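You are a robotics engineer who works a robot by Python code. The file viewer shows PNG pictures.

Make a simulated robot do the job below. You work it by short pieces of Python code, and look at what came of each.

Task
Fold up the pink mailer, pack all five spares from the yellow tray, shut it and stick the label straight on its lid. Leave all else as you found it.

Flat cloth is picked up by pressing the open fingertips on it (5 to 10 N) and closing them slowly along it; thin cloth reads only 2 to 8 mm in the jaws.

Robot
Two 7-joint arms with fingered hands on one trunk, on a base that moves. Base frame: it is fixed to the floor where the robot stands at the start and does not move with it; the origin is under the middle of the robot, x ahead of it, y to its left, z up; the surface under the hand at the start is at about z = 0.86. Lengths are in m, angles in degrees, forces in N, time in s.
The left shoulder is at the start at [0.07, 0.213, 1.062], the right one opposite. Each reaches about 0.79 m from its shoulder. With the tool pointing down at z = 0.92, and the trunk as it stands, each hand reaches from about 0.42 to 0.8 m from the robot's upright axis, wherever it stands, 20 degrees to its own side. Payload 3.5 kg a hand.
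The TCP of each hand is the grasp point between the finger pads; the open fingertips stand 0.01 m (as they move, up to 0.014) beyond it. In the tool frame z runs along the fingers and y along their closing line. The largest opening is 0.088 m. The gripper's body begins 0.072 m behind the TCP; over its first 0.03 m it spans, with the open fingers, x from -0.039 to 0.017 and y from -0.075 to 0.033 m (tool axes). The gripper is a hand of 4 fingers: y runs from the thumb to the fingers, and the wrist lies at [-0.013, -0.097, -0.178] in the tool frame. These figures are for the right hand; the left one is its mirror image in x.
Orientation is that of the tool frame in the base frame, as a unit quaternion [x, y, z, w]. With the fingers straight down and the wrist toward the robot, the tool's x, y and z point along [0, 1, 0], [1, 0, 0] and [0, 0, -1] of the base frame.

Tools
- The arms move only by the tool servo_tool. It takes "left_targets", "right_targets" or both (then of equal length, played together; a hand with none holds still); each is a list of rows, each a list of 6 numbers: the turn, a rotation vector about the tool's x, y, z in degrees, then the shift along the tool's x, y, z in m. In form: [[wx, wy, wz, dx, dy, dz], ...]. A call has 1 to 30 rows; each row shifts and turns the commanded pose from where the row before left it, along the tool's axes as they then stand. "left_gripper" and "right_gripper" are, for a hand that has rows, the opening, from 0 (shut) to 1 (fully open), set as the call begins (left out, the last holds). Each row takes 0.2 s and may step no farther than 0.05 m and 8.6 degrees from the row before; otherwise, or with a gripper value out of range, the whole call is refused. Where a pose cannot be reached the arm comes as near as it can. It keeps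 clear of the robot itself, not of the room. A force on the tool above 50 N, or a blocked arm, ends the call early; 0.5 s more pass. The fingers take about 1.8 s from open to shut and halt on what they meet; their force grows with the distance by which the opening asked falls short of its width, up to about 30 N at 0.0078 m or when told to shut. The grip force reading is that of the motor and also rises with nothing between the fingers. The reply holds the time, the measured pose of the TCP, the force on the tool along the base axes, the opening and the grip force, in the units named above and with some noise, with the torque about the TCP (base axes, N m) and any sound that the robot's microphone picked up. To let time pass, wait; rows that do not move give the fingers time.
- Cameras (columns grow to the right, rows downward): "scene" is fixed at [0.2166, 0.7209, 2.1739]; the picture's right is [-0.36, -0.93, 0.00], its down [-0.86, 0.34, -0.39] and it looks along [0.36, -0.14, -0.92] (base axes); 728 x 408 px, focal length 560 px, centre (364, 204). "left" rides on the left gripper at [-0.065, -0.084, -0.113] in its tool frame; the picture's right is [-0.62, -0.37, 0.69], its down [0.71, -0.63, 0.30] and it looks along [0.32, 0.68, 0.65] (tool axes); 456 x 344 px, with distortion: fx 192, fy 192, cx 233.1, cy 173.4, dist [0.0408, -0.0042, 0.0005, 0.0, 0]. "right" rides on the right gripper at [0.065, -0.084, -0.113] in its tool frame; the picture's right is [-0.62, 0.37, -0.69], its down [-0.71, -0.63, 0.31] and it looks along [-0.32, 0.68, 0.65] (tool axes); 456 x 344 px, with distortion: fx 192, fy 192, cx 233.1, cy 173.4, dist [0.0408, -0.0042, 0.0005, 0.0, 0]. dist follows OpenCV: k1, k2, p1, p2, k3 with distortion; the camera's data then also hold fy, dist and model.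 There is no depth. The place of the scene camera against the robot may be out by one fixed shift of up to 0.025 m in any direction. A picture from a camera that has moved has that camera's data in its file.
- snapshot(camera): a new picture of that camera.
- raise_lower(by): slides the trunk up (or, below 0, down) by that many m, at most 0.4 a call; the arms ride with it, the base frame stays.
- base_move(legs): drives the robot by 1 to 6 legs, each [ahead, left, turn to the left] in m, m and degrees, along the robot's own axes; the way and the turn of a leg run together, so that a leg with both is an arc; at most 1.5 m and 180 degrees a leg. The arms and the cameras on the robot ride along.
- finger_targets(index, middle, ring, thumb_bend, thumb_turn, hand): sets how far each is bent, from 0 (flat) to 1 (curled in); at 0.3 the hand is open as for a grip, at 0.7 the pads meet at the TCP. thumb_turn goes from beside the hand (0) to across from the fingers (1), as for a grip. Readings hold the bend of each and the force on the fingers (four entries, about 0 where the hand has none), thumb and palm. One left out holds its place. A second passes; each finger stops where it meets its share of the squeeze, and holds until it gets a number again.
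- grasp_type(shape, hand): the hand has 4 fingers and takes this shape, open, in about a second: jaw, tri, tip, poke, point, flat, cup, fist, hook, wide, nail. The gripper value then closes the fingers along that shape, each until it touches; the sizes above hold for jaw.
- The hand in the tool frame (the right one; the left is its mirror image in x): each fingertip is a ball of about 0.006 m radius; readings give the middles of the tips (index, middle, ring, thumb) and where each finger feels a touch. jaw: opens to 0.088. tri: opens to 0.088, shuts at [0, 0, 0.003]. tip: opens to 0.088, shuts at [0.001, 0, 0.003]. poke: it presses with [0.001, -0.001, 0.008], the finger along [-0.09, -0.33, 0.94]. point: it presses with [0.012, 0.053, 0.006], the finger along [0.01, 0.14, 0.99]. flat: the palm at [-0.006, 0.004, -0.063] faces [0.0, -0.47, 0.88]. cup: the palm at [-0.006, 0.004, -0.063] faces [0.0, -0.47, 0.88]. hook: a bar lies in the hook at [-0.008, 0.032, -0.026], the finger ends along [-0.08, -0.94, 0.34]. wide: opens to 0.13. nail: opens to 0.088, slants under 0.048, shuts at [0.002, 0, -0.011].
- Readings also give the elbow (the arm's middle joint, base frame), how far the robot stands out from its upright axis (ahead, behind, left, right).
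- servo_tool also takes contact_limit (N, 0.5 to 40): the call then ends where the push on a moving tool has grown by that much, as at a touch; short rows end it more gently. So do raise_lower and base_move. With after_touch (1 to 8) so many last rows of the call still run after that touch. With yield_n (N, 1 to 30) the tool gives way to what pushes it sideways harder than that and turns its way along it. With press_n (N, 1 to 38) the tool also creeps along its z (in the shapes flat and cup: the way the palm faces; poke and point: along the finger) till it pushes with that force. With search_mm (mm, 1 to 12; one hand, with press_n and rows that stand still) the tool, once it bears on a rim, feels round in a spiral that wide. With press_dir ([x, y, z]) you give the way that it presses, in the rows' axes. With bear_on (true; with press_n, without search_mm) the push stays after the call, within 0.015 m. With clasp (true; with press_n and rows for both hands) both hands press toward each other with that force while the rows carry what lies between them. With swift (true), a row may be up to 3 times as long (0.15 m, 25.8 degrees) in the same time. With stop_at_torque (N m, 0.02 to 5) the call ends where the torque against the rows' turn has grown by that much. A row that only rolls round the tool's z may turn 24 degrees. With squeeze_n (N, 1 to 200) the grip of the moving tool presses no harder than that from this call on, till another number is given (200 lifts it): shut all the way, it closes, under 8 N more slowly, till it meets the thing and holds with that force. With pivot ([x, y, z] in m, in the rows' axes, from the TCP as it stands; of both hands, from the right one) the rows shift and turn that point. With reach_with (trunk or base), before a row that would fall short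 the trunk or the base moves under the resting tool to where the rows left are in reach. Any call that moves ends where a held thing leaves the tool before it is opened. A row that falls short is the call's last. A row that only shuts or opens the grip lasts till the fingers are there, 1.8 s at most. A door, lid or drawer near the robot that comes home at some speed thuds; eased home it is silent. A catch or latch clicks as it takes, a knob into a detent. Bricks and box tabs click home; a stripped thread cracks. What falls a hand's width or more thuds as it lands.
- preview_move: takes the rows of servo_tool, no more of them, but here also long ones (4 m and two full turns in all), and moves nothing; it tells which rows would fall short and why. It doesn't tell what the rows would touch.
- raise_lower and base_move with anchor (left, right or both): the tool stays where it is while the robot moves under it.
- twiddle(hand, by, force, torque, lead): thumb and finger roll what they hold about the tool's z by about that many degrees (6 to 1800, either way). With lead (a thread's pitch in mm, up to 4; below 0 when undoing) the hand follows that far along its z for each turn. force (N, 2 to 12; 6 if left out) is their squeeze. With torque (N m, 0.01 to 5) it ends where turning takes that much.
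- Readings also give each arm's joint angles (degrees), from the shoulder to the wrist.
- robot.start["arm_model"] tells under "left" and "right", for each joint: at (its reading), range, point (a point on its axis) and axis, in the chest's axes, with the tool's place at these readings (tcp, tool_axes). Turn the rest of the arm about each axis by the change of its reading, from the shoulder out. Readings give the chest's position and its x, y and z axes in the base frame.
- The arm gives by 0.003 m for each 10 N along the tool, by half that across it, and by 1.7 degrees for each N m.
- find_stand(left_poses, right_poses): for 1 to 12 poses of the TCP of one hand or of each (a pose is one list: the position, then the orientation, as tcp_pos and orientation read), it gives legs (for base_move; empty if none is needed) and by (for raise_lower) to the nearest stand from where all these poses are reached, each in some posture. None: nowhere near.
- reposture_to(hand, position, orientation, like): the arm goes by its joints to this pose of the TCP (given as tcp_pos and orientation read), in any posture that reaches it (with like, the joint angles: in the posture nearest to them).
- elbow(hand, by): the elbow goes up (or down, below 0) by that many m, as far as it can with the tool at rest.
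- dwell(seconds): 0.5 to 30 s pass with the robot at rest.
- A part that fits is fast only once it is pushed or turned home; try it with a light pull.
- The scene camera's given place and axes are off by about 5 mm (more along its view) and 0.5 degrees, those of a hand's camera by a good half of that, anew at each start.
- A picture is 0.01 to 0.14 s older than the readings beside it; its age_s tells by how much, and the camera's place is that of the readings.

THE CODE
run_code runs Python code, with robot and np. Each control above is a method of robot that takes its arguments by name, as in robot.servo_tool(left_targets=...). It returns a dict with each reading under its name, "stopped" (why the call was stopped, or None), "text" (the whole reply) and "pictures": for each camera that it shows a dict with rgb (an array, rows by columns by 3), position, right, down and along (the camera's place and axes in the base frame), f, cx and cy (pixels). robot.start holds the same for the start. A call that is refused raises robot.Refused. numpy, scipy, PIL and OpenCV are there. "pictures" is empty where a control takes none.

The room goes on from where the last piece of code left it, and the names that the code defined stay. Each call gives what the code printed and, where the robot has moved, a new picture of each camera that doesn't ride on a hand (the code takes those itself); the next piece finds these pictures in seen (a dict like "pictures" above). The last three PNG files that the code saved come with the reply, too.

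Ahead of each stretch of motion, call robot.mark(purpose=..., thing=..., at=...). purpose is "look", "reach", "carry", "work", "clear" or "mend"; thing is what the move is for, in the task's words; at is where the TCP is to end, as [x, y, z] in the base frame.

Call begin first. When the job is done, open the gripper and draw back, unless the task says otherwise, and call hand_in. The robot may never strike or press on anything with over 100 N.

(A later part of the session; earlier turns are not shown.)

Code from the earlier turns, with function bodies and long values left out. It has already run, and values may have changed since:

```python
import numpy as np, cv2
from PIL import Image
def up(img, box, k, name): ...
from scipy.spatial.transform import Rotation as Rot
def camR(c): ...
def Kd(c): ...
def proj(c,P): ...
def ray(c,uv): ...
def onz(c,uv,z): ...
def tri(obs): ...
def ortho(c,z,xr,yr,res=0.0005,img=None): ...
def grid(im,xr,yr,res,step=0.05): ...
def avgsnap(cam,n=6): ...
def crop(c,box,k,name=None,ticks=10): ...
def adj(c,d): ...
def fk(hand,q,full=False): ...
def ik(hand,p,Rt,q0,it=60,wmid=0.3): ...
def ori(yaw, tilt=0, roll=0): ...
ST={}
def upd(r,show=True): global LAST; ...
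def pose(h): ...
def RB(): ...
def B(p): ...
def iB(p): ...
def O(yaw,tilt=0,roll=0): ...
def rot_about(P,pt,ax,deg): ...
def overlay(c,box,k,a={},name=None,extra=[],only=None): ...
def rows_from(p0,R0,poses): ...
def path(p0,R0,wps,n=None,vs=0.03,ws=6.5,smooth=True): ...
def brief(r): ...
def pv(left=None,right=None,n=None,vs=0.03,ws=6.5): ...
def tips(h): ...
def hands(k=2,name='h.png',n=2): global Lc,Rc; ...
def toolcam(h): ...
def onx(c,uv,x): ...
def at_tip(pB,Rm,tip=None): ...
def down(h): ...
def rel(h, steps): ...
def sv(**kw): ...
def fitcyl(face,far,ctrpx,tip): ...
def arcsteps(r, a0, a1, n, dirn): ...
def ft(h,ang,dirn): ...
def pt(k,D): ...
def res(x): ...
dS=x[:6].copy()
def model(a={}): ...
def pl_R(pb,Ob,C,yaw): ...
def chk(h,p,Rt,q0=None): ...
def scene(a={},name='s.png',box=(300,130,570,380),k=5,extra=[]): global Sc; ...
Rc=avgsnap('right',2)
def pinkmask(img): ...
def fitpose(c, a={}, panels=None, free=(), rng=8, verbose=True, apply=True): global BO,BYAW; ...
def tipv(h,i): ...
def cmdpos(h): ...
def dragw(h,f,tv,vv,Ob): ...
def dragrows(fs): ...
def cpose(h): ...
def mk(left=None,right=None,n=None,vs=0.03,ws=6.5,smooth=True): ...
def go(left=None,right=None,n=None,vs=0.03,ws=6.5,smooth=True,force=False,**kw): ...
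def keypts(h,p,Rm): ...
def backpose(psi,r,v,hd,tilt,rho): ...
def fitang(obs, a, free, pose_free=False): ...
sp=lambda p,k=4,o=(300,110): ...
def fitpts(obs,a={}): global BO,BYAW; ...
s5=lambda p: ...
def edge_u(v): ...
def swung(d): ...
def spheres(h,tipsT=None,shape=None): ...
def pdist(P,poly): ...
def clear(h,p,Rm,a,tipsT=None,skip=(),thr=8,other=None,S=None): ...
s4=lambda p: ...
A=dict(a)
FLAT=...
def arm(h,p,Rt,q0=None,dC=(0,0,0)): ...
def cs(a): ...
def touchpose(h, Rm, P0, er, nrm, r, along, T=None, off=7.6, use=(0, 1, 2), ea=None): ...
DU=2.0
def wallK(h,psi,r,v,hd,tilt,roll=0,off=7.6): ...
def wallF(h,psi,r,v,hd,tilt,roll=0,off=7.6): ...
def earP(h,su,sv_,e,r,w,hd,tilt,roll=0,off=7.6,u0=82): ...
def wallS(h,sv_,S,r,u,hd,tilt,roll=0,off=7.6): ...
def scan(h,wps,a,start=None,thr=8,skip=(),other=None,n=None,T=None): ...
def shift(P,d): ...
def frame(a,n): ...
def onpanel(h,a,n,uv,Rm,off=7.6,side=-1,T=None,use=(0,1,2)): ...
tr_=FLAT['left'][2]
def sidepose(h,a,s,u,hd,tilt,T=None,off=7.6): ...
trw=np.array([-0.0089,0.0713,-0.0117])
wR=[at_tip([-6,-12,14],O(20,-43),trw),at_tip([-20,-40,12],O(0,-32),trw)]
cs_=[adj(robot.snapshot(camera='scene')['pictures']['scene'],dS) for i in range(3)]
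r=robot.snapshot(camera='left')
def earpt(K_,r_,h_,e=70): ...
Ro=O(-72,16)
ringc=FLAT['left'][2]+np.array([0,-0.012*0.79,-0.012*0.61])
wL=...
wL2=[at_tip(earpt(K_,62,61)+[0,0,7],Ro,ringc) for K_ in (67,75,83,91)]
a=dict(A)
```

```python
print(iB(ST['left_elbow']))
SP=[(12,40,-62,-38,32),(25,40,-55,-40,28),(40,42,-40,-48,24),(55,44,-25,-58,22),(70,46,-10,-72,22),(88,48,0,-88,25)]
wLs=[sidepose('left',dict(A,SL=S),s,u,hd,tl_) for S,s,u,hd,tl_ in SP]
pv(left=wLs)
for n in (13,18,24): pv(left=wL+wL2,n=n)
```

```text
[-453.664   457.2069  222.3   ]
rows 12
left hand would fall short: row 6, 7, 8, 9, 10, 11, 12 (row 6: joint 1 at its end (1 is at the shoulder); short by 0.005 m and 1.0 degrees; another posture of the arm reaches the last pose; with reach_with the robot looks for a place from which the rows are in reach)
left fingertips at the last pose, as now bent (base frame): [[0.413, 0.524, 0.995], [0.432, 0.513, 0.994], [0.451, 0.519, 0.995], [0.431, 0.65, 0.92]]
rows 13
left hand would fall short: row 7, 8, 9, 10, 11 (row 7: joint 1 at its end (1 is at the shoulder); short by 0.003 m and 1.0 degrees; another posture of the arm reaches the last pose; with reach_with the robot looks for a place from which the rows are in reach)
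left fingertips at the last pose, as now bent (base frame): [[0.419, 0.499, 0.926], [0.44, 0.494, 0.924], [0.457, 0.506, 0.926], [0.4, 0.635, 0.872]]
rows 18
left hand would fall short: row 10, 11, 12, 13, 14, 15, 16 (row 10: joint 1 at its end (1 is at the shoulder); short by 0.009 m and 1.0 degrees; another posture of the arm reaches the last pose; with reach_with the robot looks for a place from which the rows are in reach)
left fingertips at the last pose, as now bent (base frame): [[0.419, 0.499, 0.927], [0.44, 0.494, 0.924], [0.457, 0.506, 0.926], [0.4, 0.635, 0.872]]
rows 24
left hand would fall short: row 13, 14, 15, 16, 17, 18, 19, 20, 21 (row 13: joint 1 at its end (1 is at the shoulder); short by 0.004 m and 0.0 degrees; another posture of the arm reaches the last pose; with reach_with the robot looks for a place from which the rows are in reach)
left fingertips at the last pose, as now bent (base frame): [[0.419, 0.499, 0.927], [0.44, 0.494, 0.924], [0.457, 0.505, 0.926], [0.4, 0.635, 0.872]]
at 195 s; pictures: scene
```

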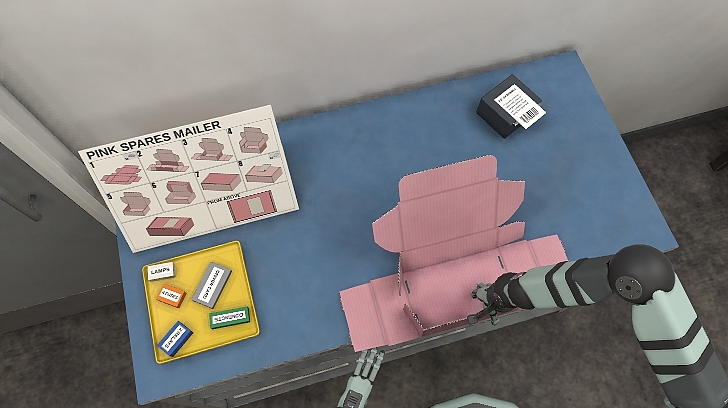

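```python
robot.mark(purpose='reach',thing='pink mailer left side wall (arm posture)',at=[float(x) for x in pose('left')[0]])
r=upd(robot.elbow(hand='left',by=0.045),False); brief(r); print(iB(ST['left_elbow']))
robot.mark(purpose='mend',thing='pink mailer front wall (ease the thumb)',at=[float(x) for x in pose('right')[0]])
r=upd(robot.finger_targets(thumb_bend=0.53,hand='right'),False); brief(r)
print(np.round(tips('right')),ST['right_bend'],ST['right_fingertips'],ST.get('right_touch'))
ST['left_fingertips']=FLAT['left'].tolist()
pv(left=wL+wL2); pv(left=wLs)
a=dict(A,F=88); scene(a)
```

```text
t 196.5 stopped: None
  left B [-120.7  264.1  -75.3] F(box) [-0.2 -0.2  0.1] w 0.1328 g 0.1 ff [0.1, 0.0, 0.0, 0.0, 0.1, 0.1] q [ 167.  111.  -48.  100.  -22.  -21. -134.]
  right B [-83.3 -32.3  33.8] F(box) [-5.1 -1.3 22.4] w 0.0673 g 12.6 ff [1.1, 18.2, 0.0, 0.0, 6.5, 0.0] q [120.  -8.  32. 105.  26. -13.  17.]
  > left hand out of reach, approached as far as the arm can: row 1
[-420.4307  471.3065  241.4   ]
t 197.7 stopped: None
  left B [-120.4  263.6  -75.3] F(box) [-1.  -0.8  0.8] w 0.1328 g 0.0 ff [0.1, 0.0, 0.0, 0.0, 0.0, 0.0] q [ 167.  111.  -48.  100.  -22.  -21. -134.]
  right B [-81.5 -30.3  34.6] F(box) [-3.2 -1.2 22.7] w 0.0942 g 10.8 ff [13.0, 5.2, 0.1, 0.0, 4.2, 0.1] q [120.  -8.  32. 105.  25. -13.  17.]
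[[ -18.  -26.    5.]
 [ -17.  -41.    6.]
 [ -16.  -54.    7.]
 [-111.  -50.   55.]] [0.14, 0.17, 0.12, 0.33, 1.0] [[0.0044, 0.0695, -0.0112], [-0.0101, 0.0691, -0.0123], [-0.0232, 0.0705, -0.0135], [-0.0195, -0.0359, -0.0007]] [[0.0082, 0.0748, -0.0081], [-0.0086, 0.072, -0.0064], None, [-0.0159, -0.0335, -0.0179]]
rows 13
left hand would fall short: row 8, 9, 10, 11 (row 8: joint 1 at its end (1 is at the shoulder); short by 0.031 m and 3.0 degrees; another posture of the arm reaches the last pose; with reach_with the robot looks for a place from which the rows are in reach)
left fingertips at the last pose, as now bent (base frame): [[0.419, 0.5, 0.927], [0.44, 0.494, 0.924], [0.457, 0.506, 0.926], [0.4, 0.635, 0.872]]
rows 12
left hand would fall short: row 6, 7, 8, 9, 10, 11, 12 (row 6: joint 1 at its end (1 is at the shoulder); short by 0.005 m and 1.0 degrees; another posture of the arm reaches the last pose; with reach_with the robot looks for a place from which the rows are in reach)
left fingertips at the last pose, as now bent (base frame): [[0.413, 0.524, 0.995], [0.432, 0.513, 0.994], [0.451, 0.519, 0.995], [0.431, 0.65, 0.92]]
at 198 s; pictures: scene, s.png
```

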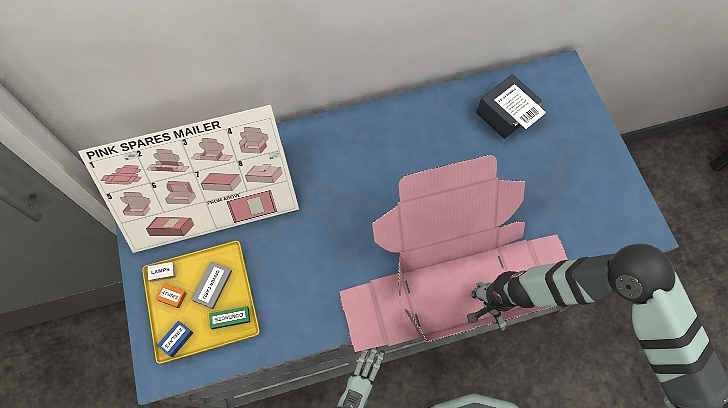

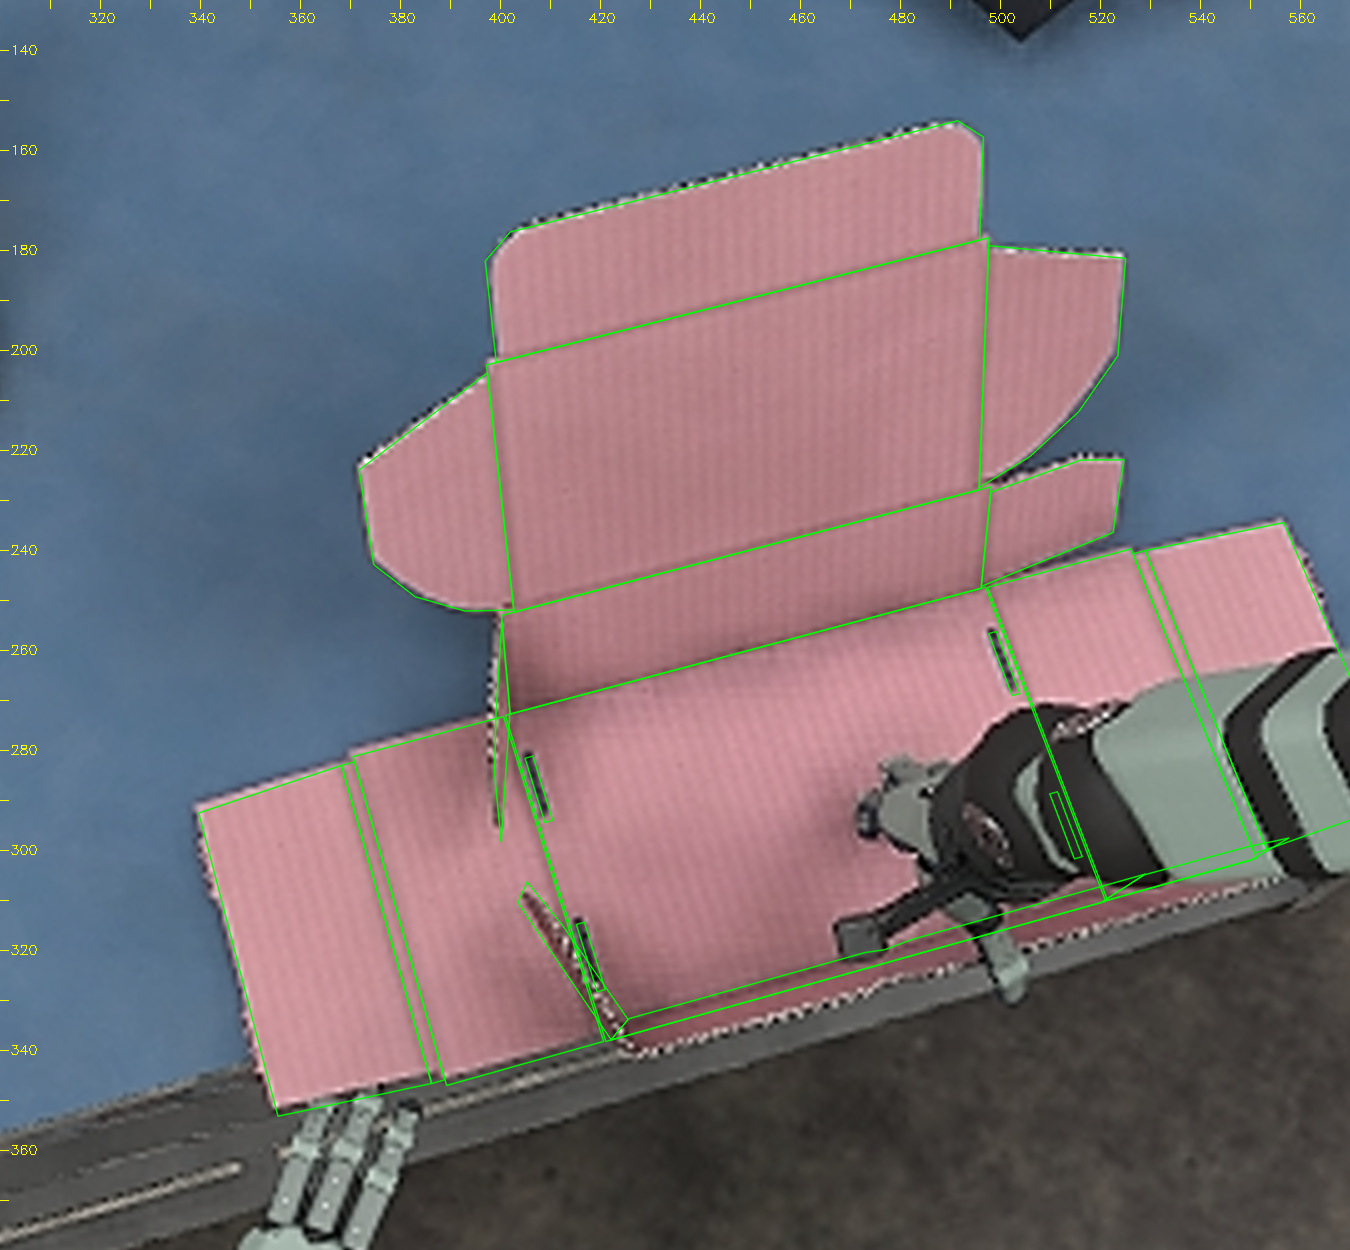

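```python
r=robot.preview_move(**mk(left=wL)); print({k:v for k,v in r.items() if k!='pictures'})
def jpath(h,q0,q1,a,n=12):
    C=np.array(ST['chest position']); Ax=np.array(ST['chest axes']).T
    for t in np.linspace(0,1,n):
        q=np.array(q0)*(1-t)+np.array(q1)*t; T,Rc_,pts,axs=fk(h,q,True); p=C+Ax@T; Rm=Ax@Rc_
        print(round(t,2),'tcp',np.round(iB(p)),'mid',np.round(iB(p+Rm@FLAT[h][1])),'thumb',np.round(iB(p+Rm@FLAT[h][3])),'elb',np.round(iB(C+Ax@pts[3])),clear(h,p,Rm,a,thr=15,other=('right',)+pose('right')))
P1=at_tip([-110,245,40],O(-45,26),tr_); q1,*_=arm('left',*P1)
P2=at_tip([-20,190,110],O(-65,17),tr_); q2,*_=arm('left',*P2,q0=[100,50,30,95,-10,-40,-115])
print(np.round(q1),np.round(q2)); jpath('left',q1,q2,A)
```

```text
{'stopped': None, 'text': 'left hand would fall short: row 7, 8, 9, 10, 11 (row 7: joint 1 at its end (1 is at the shoulder); short by 0.01 m and 1.0 degrees; another posture of the arm reaches the last pose; with reach_with the robot looks for a place from which the rows are in reach)\nleft fingertips at the last pose, as now bent (base frame): [[0.449, 0.496, 0.955], [0.47, 0.491, 0.952], [0.487, 0.502, 0.954], [0.43, 0.632, 0.9]]', 'left hand would fall short': 'row 7, 8, 9, 10, 11 (row 7: joint 1 at its end (1 is at the shoulder); short by 0.01 m and 1.0 degrees; another posture of the arm reaches the last pose; with reach_with the robot looks for a place from which the rows are in reach)', 'left fingertips at the last pose, as now bent (base frame)': [[0.449, 0.496, 0.955], [0.47, 0.491, 0.952], [0.487, 0.502, 0.954], [0.43, 0.632, 0.9]]}
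[ 126.   89.  -18.  117.  -29.  -16. -130.] [ 125.   74.   18.  114.    4.  -23. -117.]
0.0 tcp [-175.  271.  -15.] mid [-117.  226.   38.] thumb [-220.  313.  -38.] elb [-399.  499.  346.] {}
0.09 tcp [-165.  269.   -9.] mid [-108.  223.   43.] thumb [-208.  314.  -32.] elb [-392.  499.  351.] {}
0.18 tcp [-154.  268.   -4.] mid [-100.  219.   48.] thumb [-196.  314.  -26.] elb [-385.  499.  355.] {}
0.27 tcp [-144.  266.    3.] mid [-91. 214.  53.] thumb [-185.  314.  -19.] elb [-378.  498.  360.] {}
0.36 tcp [-135.  264.    9.] mid [-83. 210.  59.] thumb [-173.  313.  -12.] elb [-371.  498.  365.] {}
0.45 tcp [-125.  262.   16.] mid [-75. 206.  65.] thumb [-162.  313.   -4.] elb [-364.  497.  370.] {}
0.55 tcp [-116.  259.   23.] mid [-67. 201.  71.] thumb [-152.  312.    5.] elb [-357.  496.  374.] {}
0.64 tcp [-107.  257.   31.] mid [-60. 196.  78.] thumb [-142.  310.   13.] elb [-350.  494.  379.] {}
0.73 tcp [-99. 254.  39.] mid [-53. 191.  84.] thumb [-132.  309.   22.] elb [-343.  493.  384.] {}
0.82 tcp [-91. 251.  48.] mid [-46. 186.  92.] thumb [-122.  307.   32.] elb [-337.  491.  389.] {}
0.91 tcp [-83. 247.  57.] mid [-40. 181.  99.] thumb [-113.  304.   42.] elb [-330.  489.  394.] {}
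1.0 tcp [-76. 244.  66.] mid [-33. 176. 107.] thumb [-104.  302.   53.] elb [-324.  486.  399.] {}
at 198 s; pictures: scene
```

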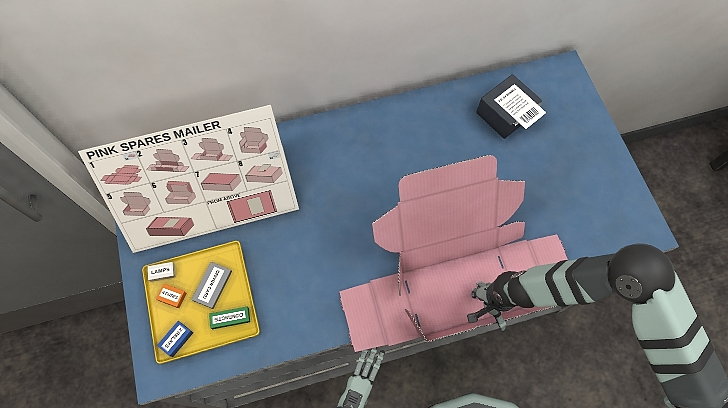

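```python
robot.mark(purpose='mend',thing='pink mailer front wall (keep it upright)',at=[float(x) for x in pose('right')[0]])
r=upd(robot.finger_targets(thumb_bend=0.585,hand='right'),False); brief(r)
print(np.round(tips('right')),ST['right_bend'],ST['right_fingertips'],ST.get('right_touch'))
w1=[at_tip([-100,250,-13],O(-38,34),tr_),at_tip([-105,245,35],O(-42,28),tr_)]
robot.mark(purpose='mend',thing='pink mailer left rear ear (bring the back wall upright)',at=[float(x) for x in wL[-1][0]])
go(left=w1,n=5)
q0=ST['left_joint angles']
Ph=at_tip(earpt(67,62,61)+[-4,0,26],Ro,ringc)
for guess in ([100,40,25,90,-10,-40,-110],[120,30,0,90,-30,-30,-100]):
    q2,*_=arm('left',*Ph,q0=guess); print(np.round(q2)); jpath('left',q0,q2,dict(A,F=85),n=9)
a=dict(A,F=86); scene(a)
```

```text
t 198.6 stopped: None
  left B [-120.5  263.9  -75.3] F(box) [ 0.3 -0.2  0.7] w 0.1328 g 0.0 ff [0.1, 0.1, 0.0, 0.0, 0.0, 0.1] q [ 167.  111.  -48.  100.  -22.  -21. -134.]
  right B [-82.  -29.8  35.1] F(box) [-3.9 -0.3 23.3] w 0.0963 g 11.7 ff [11.0, 4.9, 0.0, 0.0, 8.1, 0.0] q [120.  -8.  32. 104.  26. -14.  17.]
[[ -17.  -25.    5.]
 [ -18.  -41.    6.]
 [ -16.  -54.    7.]
 [-113.  -53.   57.]] [0.13, 0.16, 0.12, 0.03, 1.0] [[0.0051, 0.0701, -0.0121], [-0.0101, 0.0691, -0.0123], [-0.0232, 0.0705, -0.0135], [-0.0235, -0.0372, -0.0006]] [[0.0081, 0.0755, -0.0089], [-0.0092, 0.0731, -0.0062], None, [-0.0163, -0.0318, -0.019]]
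t 200.0 stopped: None
  left B [-169.7  265.6  -21.7] F(box) [ 0.7 -0.6  0.3] w 0.1328 g 0.0 ff [0.1, 0.0, 0.1, 0.1, 0.0, 0.1] q [ 147.   94.  -38.  116.  -28.  -15. -133.]
  right B [-82.7 -30.   35.6] F(box) [-3.6  0.6 22.6] w 0.096 g 12.1 ff [10.2, 5.3, 0.1, 0.0, 8.2, 0.0] q [119.  -8.  32. 104.  26. -14.  17.]
  > left joints allow a turn about the tool's z of: [40.0, -100.0]
[ 109.   48.   24.   96.  -14.  -28. -102.]
0.0 tcp [-172.  265.  -21.] mid [-114.  225.   35.] thumb [-218.  304.  -46.] elb [-417.  498.  325.] {}
0.12 tcp [-154.  296.  -12.] mid [-97. 250.  39.] thumb [-199.  339.  -35.] elb [-399.  500.  350.] {}
0.25 tcp [-132.  317.   -1.] mid [-77. 265.  47.] thumb [-175.  363.  -20.] elb [-377.  500.  373.] {}
0.38 tcp [-108.  326.   12.] mid [-55. 269.  57.] thumb [-148.  376.   -5.] elb [-352.  495.  391.] {}
0.5 tcp [-81. 324.  25.] mid [-31. 262.  67.] thumb [-118.  377.   11.] elb [-325.  487.  406.] {}
0.62 tcp [-54. 308.  36.] mid [ -8. 243.  76.] thumb [-88. 364.  24.] elb [-296.  476.  415.] {}
0.75 tcp [-30. 281.  46.] mid [ 12. 212.  84.] thumb [-59. 339.  34.] elb [-267.  461.  420.] {}
0.88 tcp [ -9. 242.  53.] mid [ 28. 171.  92.] thumb [-35. 302.  42.] elb [-238.  443.  420.] {}
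1.0 tcp [  5. 194.  59.] mid [ 39. 121.  98.] thumb [-17. 255.  47.] elb [-211.  422.  415.] {}
[113.  37.   7.  94. -35. -25. -91.]
0.0 tcp [-172.  265.  -21.] mid [-114.  225.   35.] thumb [-218.  304.  -46.] elb [-417.  498.  325.] {}
0.12 tcp [-155.  303.  -12.] mid [-97. 258.  40.] thumb [-201.  346.  -33.] elb [-396.  501.  356.] {}
0.25 tcp [-133.  330.    2.] mid [-76. 280.  50.] thumb [-178.  375.  -17.] elb [-370.  499.  383.] {}
0.38 tcp [-107.  343.   17.] mid [-52. 288.  62.] thumb [-149.  391.    1.] elb [-341.  491.  406.] {}
0.5 tcp [-79. 341.  32.] mid [-27. 281.  74.] thumb [-118.  393.   18.] elb [-309.  479.  424.] {}
0.62 tcp [-51. 324.  45.] mid [ -2. 260.  85.] thumb [-86. 379.  32.] elb [-276.  462.  436.] {}
0.75 tcp [-25. 293.  53.] mid [ 18. 225.  92.] thumb [-57. 350.  42.] elb [-243.  440.  442.] {}
0.88 tcp [ -6. 249.  58.] mid [ 33. 178.  97.] thumb [-33. 309.  47.] elb [-211.  414.  443.] {}
1.0 tcp [  5. 194.  59.] mid [ 39. 121.  98.] thumb [-17. 255.  47.] elb [-182.  385.  437.] {}
at 200 s; pictures: scene, s.png
```

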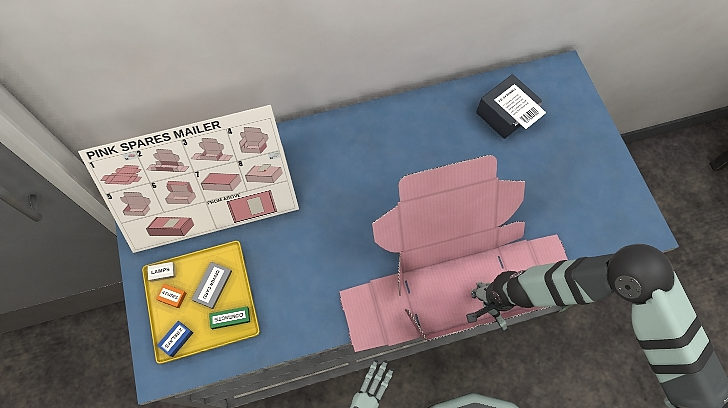

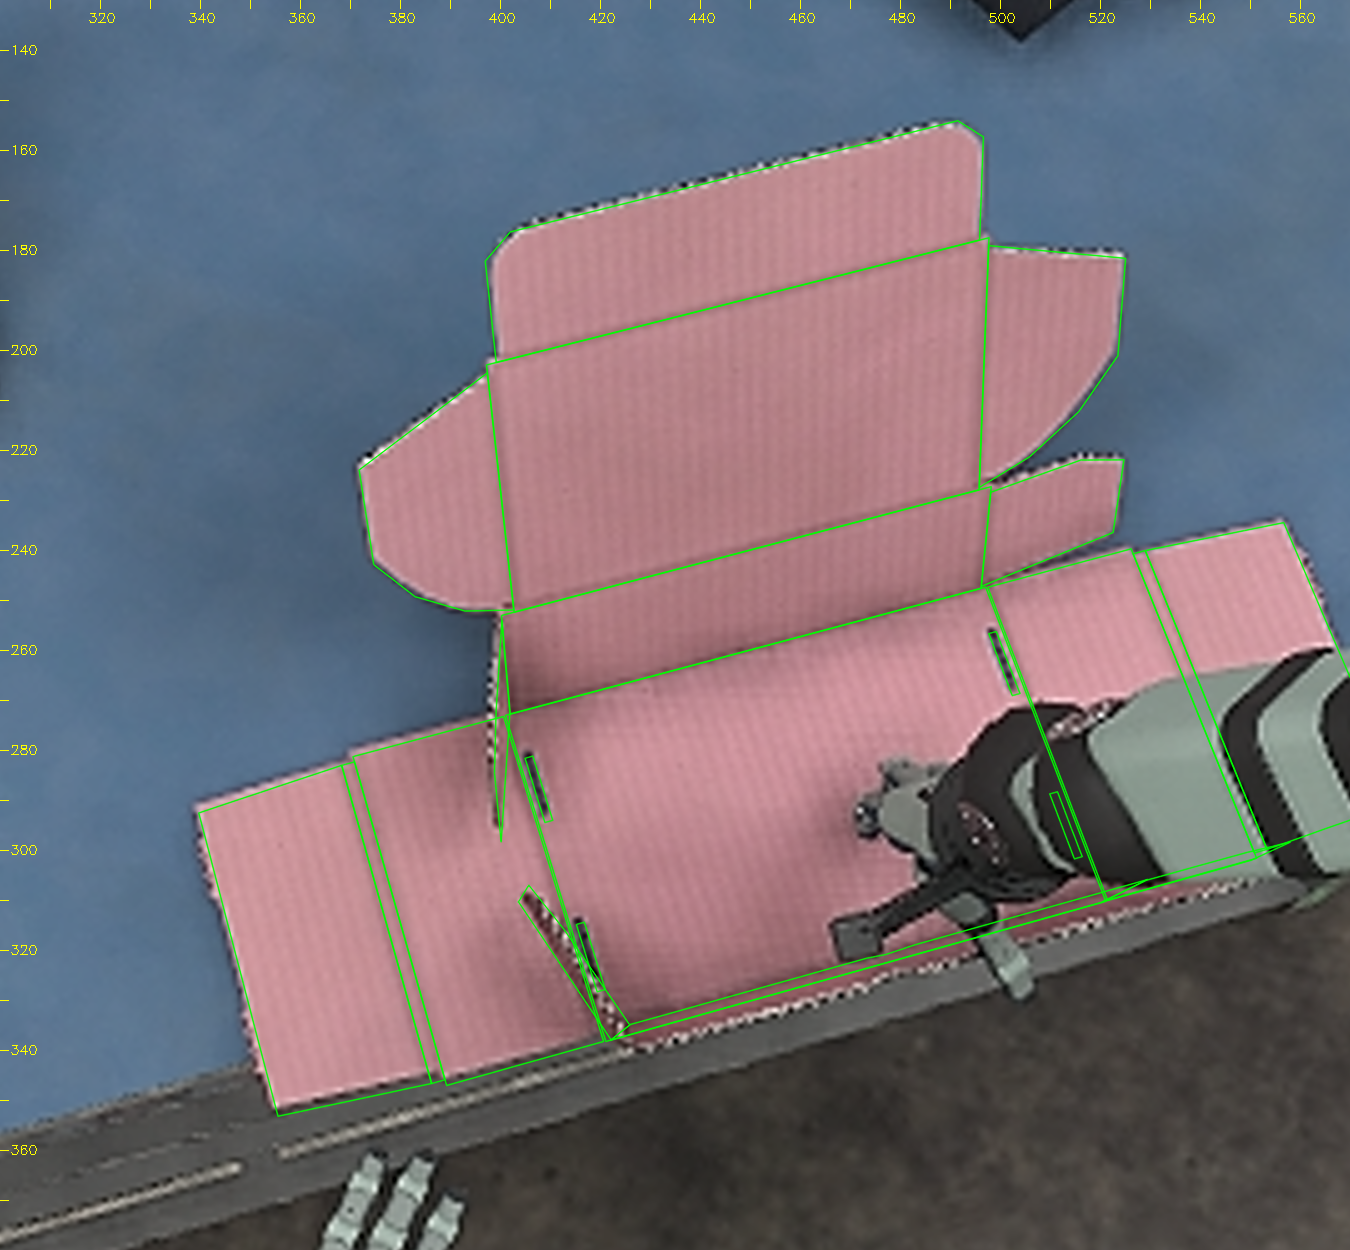

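```python
A.update(F=78)
q2,*_=arm('left',*Ph,q0=[100,40,25,90,-10,-40,-110])
robot.mark(purpose='mend',thing='pink mailer left rear ear (bring the back wall upright)',at=[float(x) for x in Ph[0]])
r=upd(robot.reposture_to(hand='left',position=[float(x) for x in Ph[0]],orientation=[float(x) for x in Rot.from_matrix(Ph[1]).as_quat()],like=[float(x) for x in q2]),False); brief(r)
print(np.round(tips('left')))
a=dict(A); scene(a); hands()
Image.fromarray(np.hstack([overlay(Lc,(0,0,456,344),2,a),overlay(Rc,(0,0,456,344),2,a)])).save('h.png')
```

```text
t 202.3 stopped: None
  left B [  5.  194.   58.9] F(box) [-0.1 -0.  -0.1] w 0.1328 g 0.1 ff [0.0, 0.1, 0.0, 0.1, 0.1, 0.1] q [ 111.   48.   22.   97.  -16.  -28. -101.]
  right B [-82.3 -30.   35.6] F(box) [-2.7 -0.8 23.9] w 0.096 g 12.2 ff [11.3, 4.5, 0.0, 0.0, 7.9, 0.0] q [120.  -8.  32. 105.  26. -14.  17.]
[[ 18. 123. 102.]
 [ 39. 121.  98.]
 [ 53. 132. 101.]
 [-16. 255.  47.]]
at 202 s; pictures: scene, s.png, h.png
```

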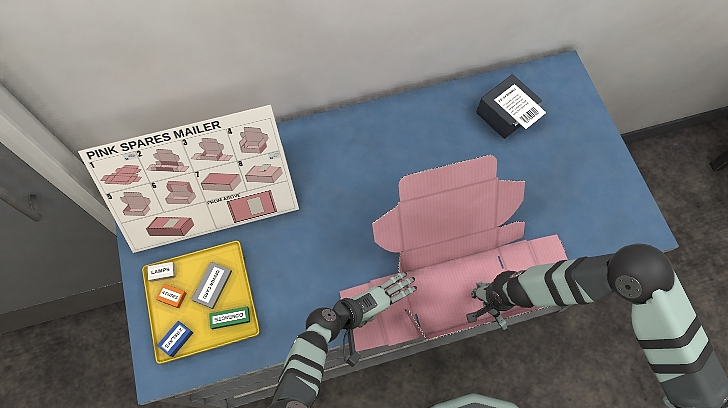

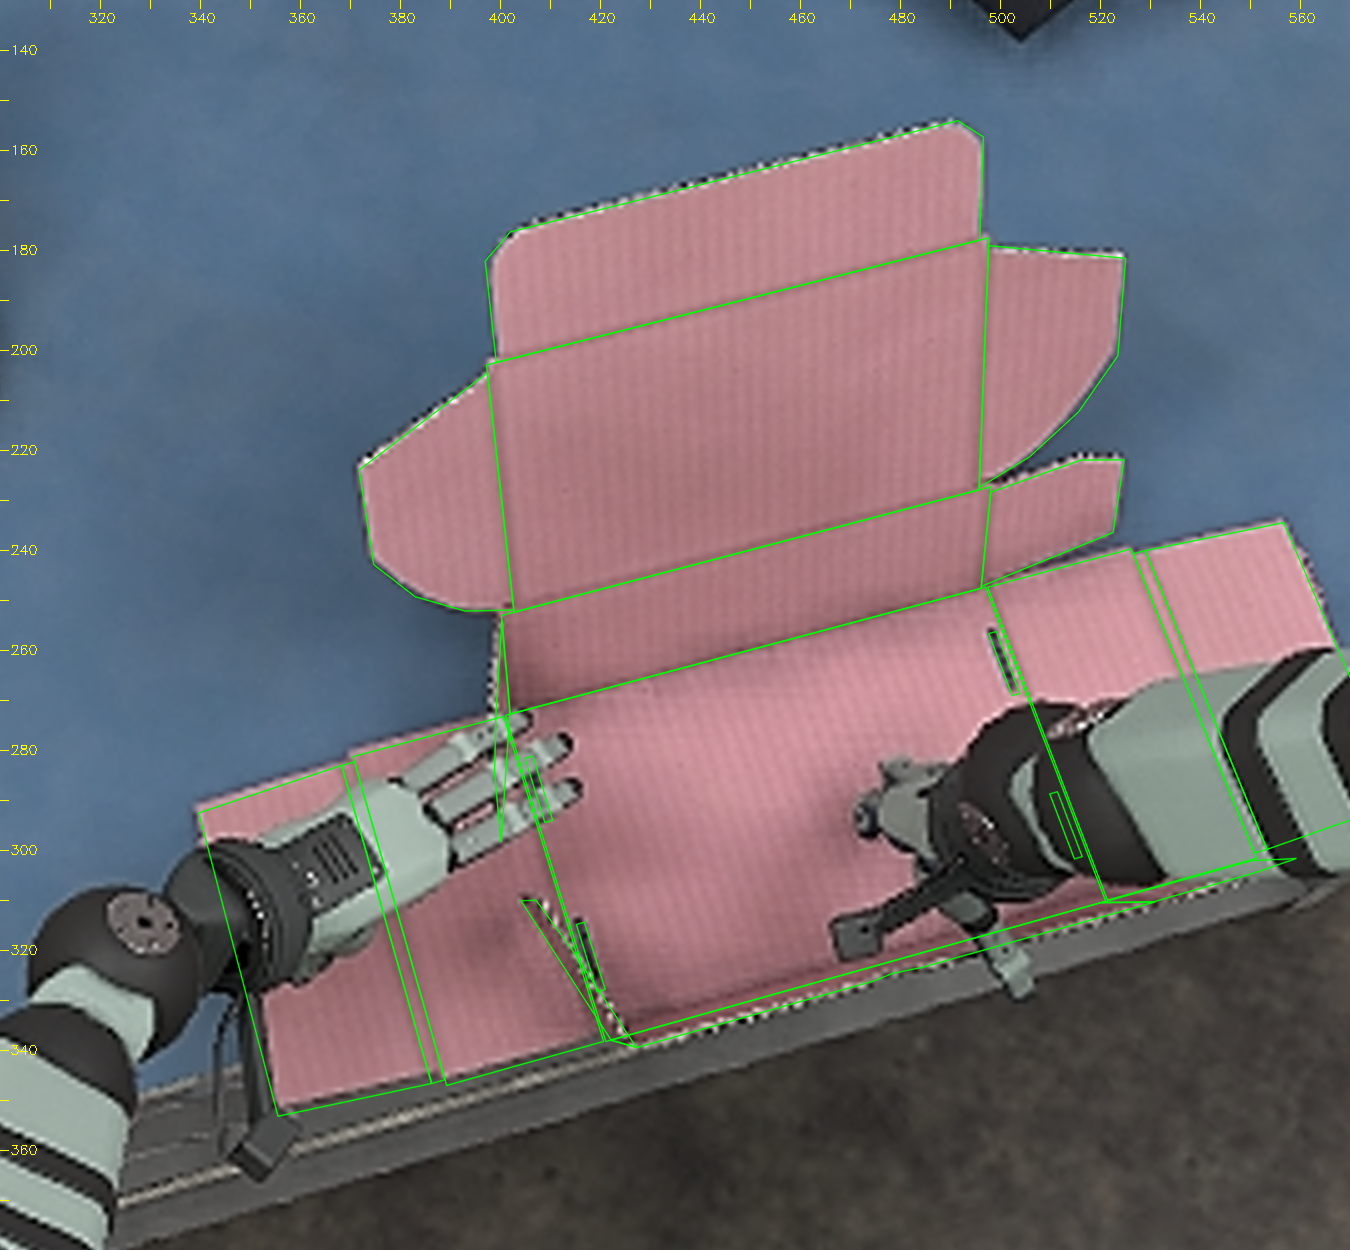

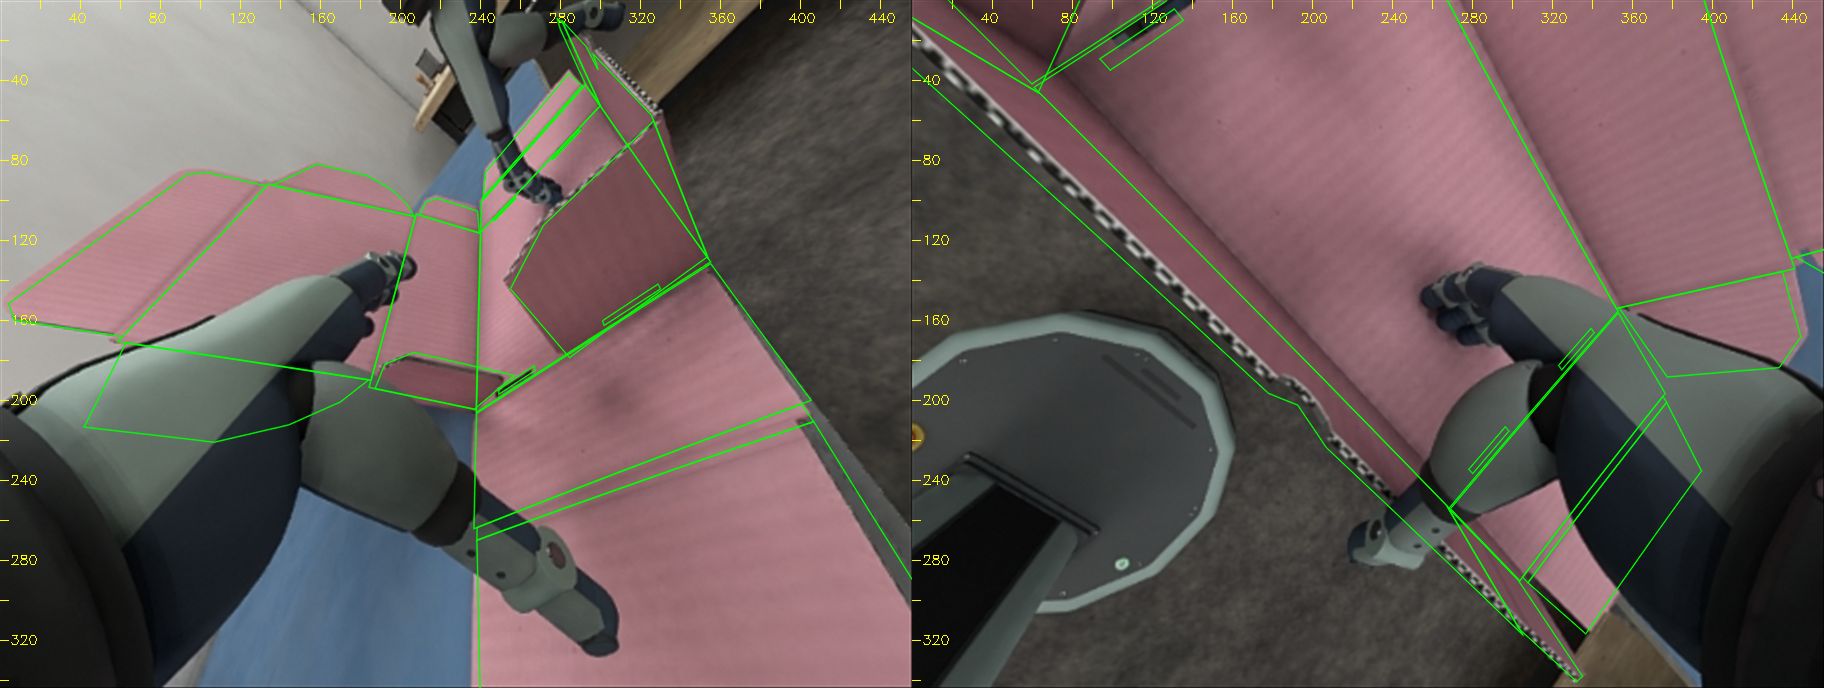

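```python
best=None
for roll in (-12,12):
    Ro2=O(-78,13,roll); P_=at_tip(earpt(90,62,61)+[0,0,7],Ro2,ringc); t_=iB(P_[0]+FLAT['left']@P_[1].T); print(roll,np.round(t_).tolist(),clear('left',*P_,dict(A,K=90),thr=8))
    if best is None or t_[0,2]>best[0]: best=(t_[0,2],roll)
Ro2=O(-78,13,best[1])
w2=[at_tip(earpt(K_,62,61)+[0,0,7.5],Ro2,ringc) for K_ in (67,75,83,90)]
robot.mark(purpose='mend',thing='pink mailer left rear ear (bring the back wall upright)',at=[float(x) for x in w2[-1][0]])
go(left=w2,n=7,contact_limit=5)
a=dict(A,K=89); hands()
Image.fromarray(np.hstack([overlay(Lc,(0,0,456,344),2,a),overlay(Rc,(0,0,456,344),2,a)])).save('h.png'); scene(a)
```

```text
-12 [[-11.0, 127.0, 72.0], [9.0, 123.0, 65.0], [26.0, 133.0, 65.0], [-35.0, 265.0, 23.0]] {'eKL:f2': -3}
12 [[-7.0, 124.0, 57.0], [14.0, 122.0, 57.0], [29.0, 134.0, 65.0], [-25.0, 264.0, 11.0]] {'eFL:f0': 2, 'eKL:f2': -3, 'IL:th': 4, 'bench:th': 8}
t 204.9 stopped: None
  left B [-21.5 201.9  31.8] F(box) [0.1 0.1 0.3] w 0.1328 g 0.2 ff [0.1, 0.1, 0.0, 0.0, 0.0, 0.1] q [105.  43.  22.  87. -16. -44. -96.]
  right B [-82.3 -30.   35.5] F(box) [-3.   0.4 23.7] w 0.0957 g 12.0 ff [11.0, 5.0, 0.1, 0.1, 8.0, 0.0] q [120.  -8.  32. 105.  26. -14.  17.]
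  > left joints allow a turn about the tool's z of: [140.0, -310.0]
at 205 s; pictures: scene, h.png, s.png
```

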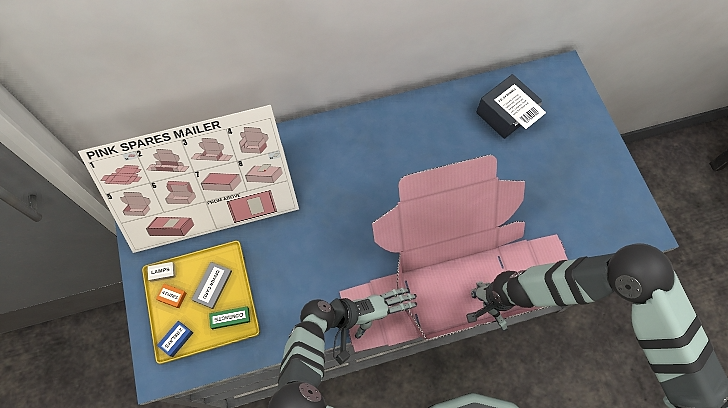

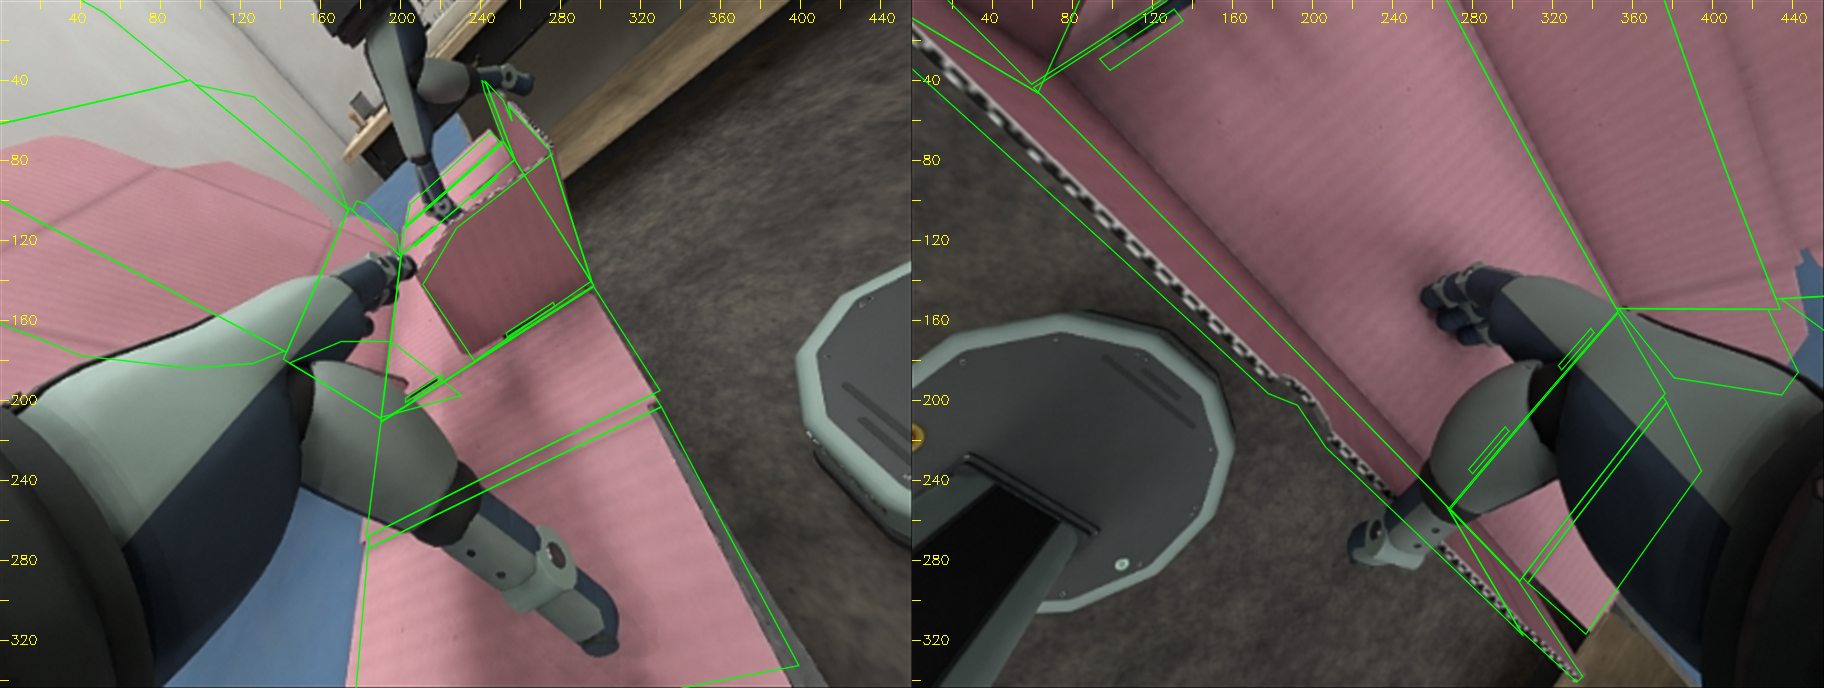

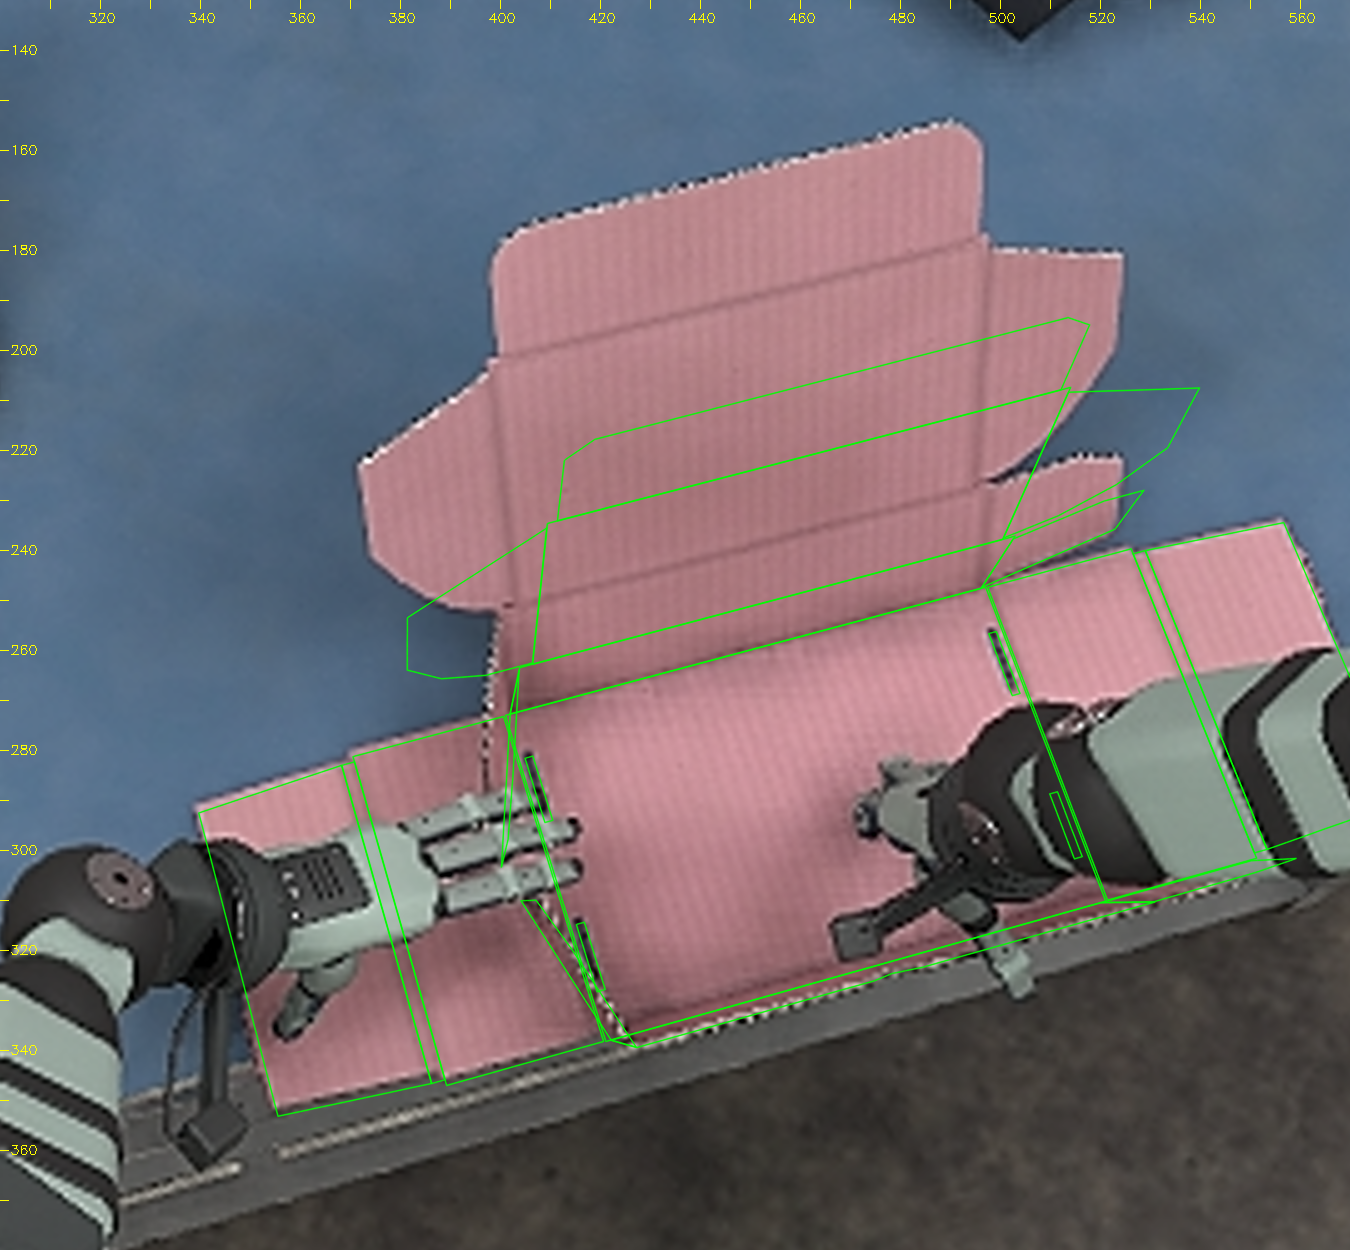

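```python
A.update(eKL=64)
ringc=FLAT['left'][2]+np.array([-0.001,-0.013*0.79,-0.013*0.61])
def rp(K_,r_,dz,roll,e=64): return at_tip(earpt(K_,r_,68.5,e)+[0,0,dz],O(-80,18,roll),ringc)
w1=[at_tip([22,130,98],O(-79,16,-18),FLAT['left'][2]),rp(67,20,30,-28)]
w2=[rp(67,20,7,-28),rp(74,22,3,-26),rp(82,24,2,-22),rp(90,26,2,-18)]
ST['left_fingertips']=FLAT['left'].tolist()
scan('left',w1,A,thr=6)
for (p,Rm),K_ in zip(w2,(67,74,82,90)): print(K_,np.round(iB(p+FLAT['left']@Rm.T)).tolist(),clear('left',p,Rm,dict(A,K=K_),thr=9))
pv(left=w1+w2)
```

```text
67 [[60.0, 119.0, 91.0], [76.0, 111.0, 80.0], [94.0, 119.0, 75.0], [37.0, 252.0, 30.0]] {'eKL:f1': 8, 'eKL:f2': 2, 'dL:f2': 8}
74 [[49.0, 119.0, 87.0], [66.0, 112.0, 77.0], [83.0, 120.0, 72.0], [27.0, 252.0, 26.0]] {'eKL:f0': 8, 'eKL:f1': 5, 'eKL:f2': -2, 'dL:f2': 9}
82 [[37.0, 119.0, 83.0], [54.0, 112.0, 74.0], [72.0, 121.0, 70.0], [16.0, 253.0, 22.0]] {'eKL:f1': 5, 'eKL:f2': -4}
90 [[25.0, 119.0, 79.0], [43.0, 113.0, 70.0], [61.0, 122.0, 68.0], [5.0, 253.0, 17.0]] {'eKL:f1': 6, 'eKL:f2': -4}
rows 7
every row is in reach
left fingertips at the last pose, as now bent (base frame): [[0.452, 0.493, 0.942], [0.469, 0.483, 0.934], [0.488, 0.49, 0.93], [0.447, 0.628, 0.88]]
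at 205 s; pictures: scene
```

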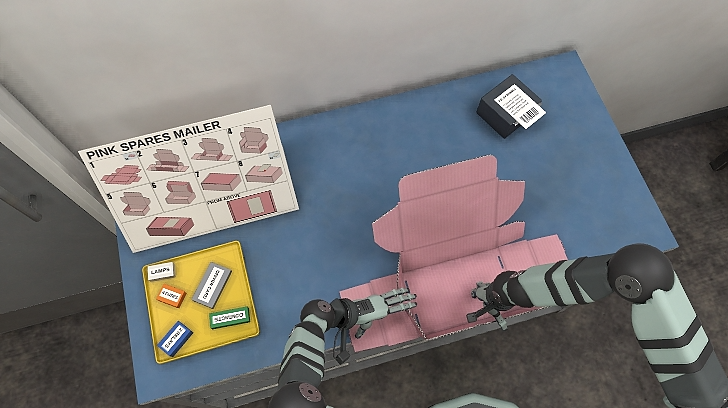

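```python
robot.mark(purpose='mend',thing='pink mailer left rear ear (bring the back wall upright)',at=[float(x) for x in w2[-1][0]])
go(left=w1+[rp(67,20,13,-28)],n=7)
go(left=w2,n=7,contact_limit=6)
print(np.round(tips('left')))
a=dict(A,K=89); hands()
Image.fromarray(np.hstack([overlay(Lc,(0,0,456,344),2,a),overlay(Rc,(0,0,456,344),2,a)])).save('h.png'); scene(a)
```

```text
t 206.9 stopped: None
  left B [ 46.  189.2  48.4] F(box) [-0.4 -0.4  0.4] w 0.1328 g 0.0 ff [0.0, 0.0, 0.0, 0.0, 0.0, 0.0] q [ 79.  28.  51.  37. -14. -85. -81.]
  right B [-82.2 -30.   35.5] F(box) [-2.5 -0.2 22.5] w 0.0958 g 11.8 ff [11.5, 4.8, 0.0, 0.0, 7.8, 0.0] q [120.  -8.  32. 105.  26. -14.  17.]
  > left joints allow a turn about the tool's z of: [0.0, -190.0]
t 209.0 stopped: None
  left B [ 15.9 190.9  31.2] F(box) [0.  0.5 1.1] w 0.1328 g 0.1 ff [0.0, 0.1, 1.0, 0.0, 0.1, 0.0] q [ 91.  38.  34.  65. -22. -62. -86.]
  right B [-82.2 -30.   35.5] F(box) [-3.2 -0.1 23.9] w 0.0958 g 11.9 ff [11.0, 5.2, 0.1, 0.0, 7.8, 0.0] q [120.  -8.  32. 105.  26. -14.  17.]
  > left joints allow a turn about the tool's z of: [50.0, -190.0]
[[ 25. 122.  78.]
 [ 43. 114.  70.]
 [ 62. 122.  69.]
 [  5. 254.  17.]]
at 209 s; pictures: scene, h.png, s.png
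```

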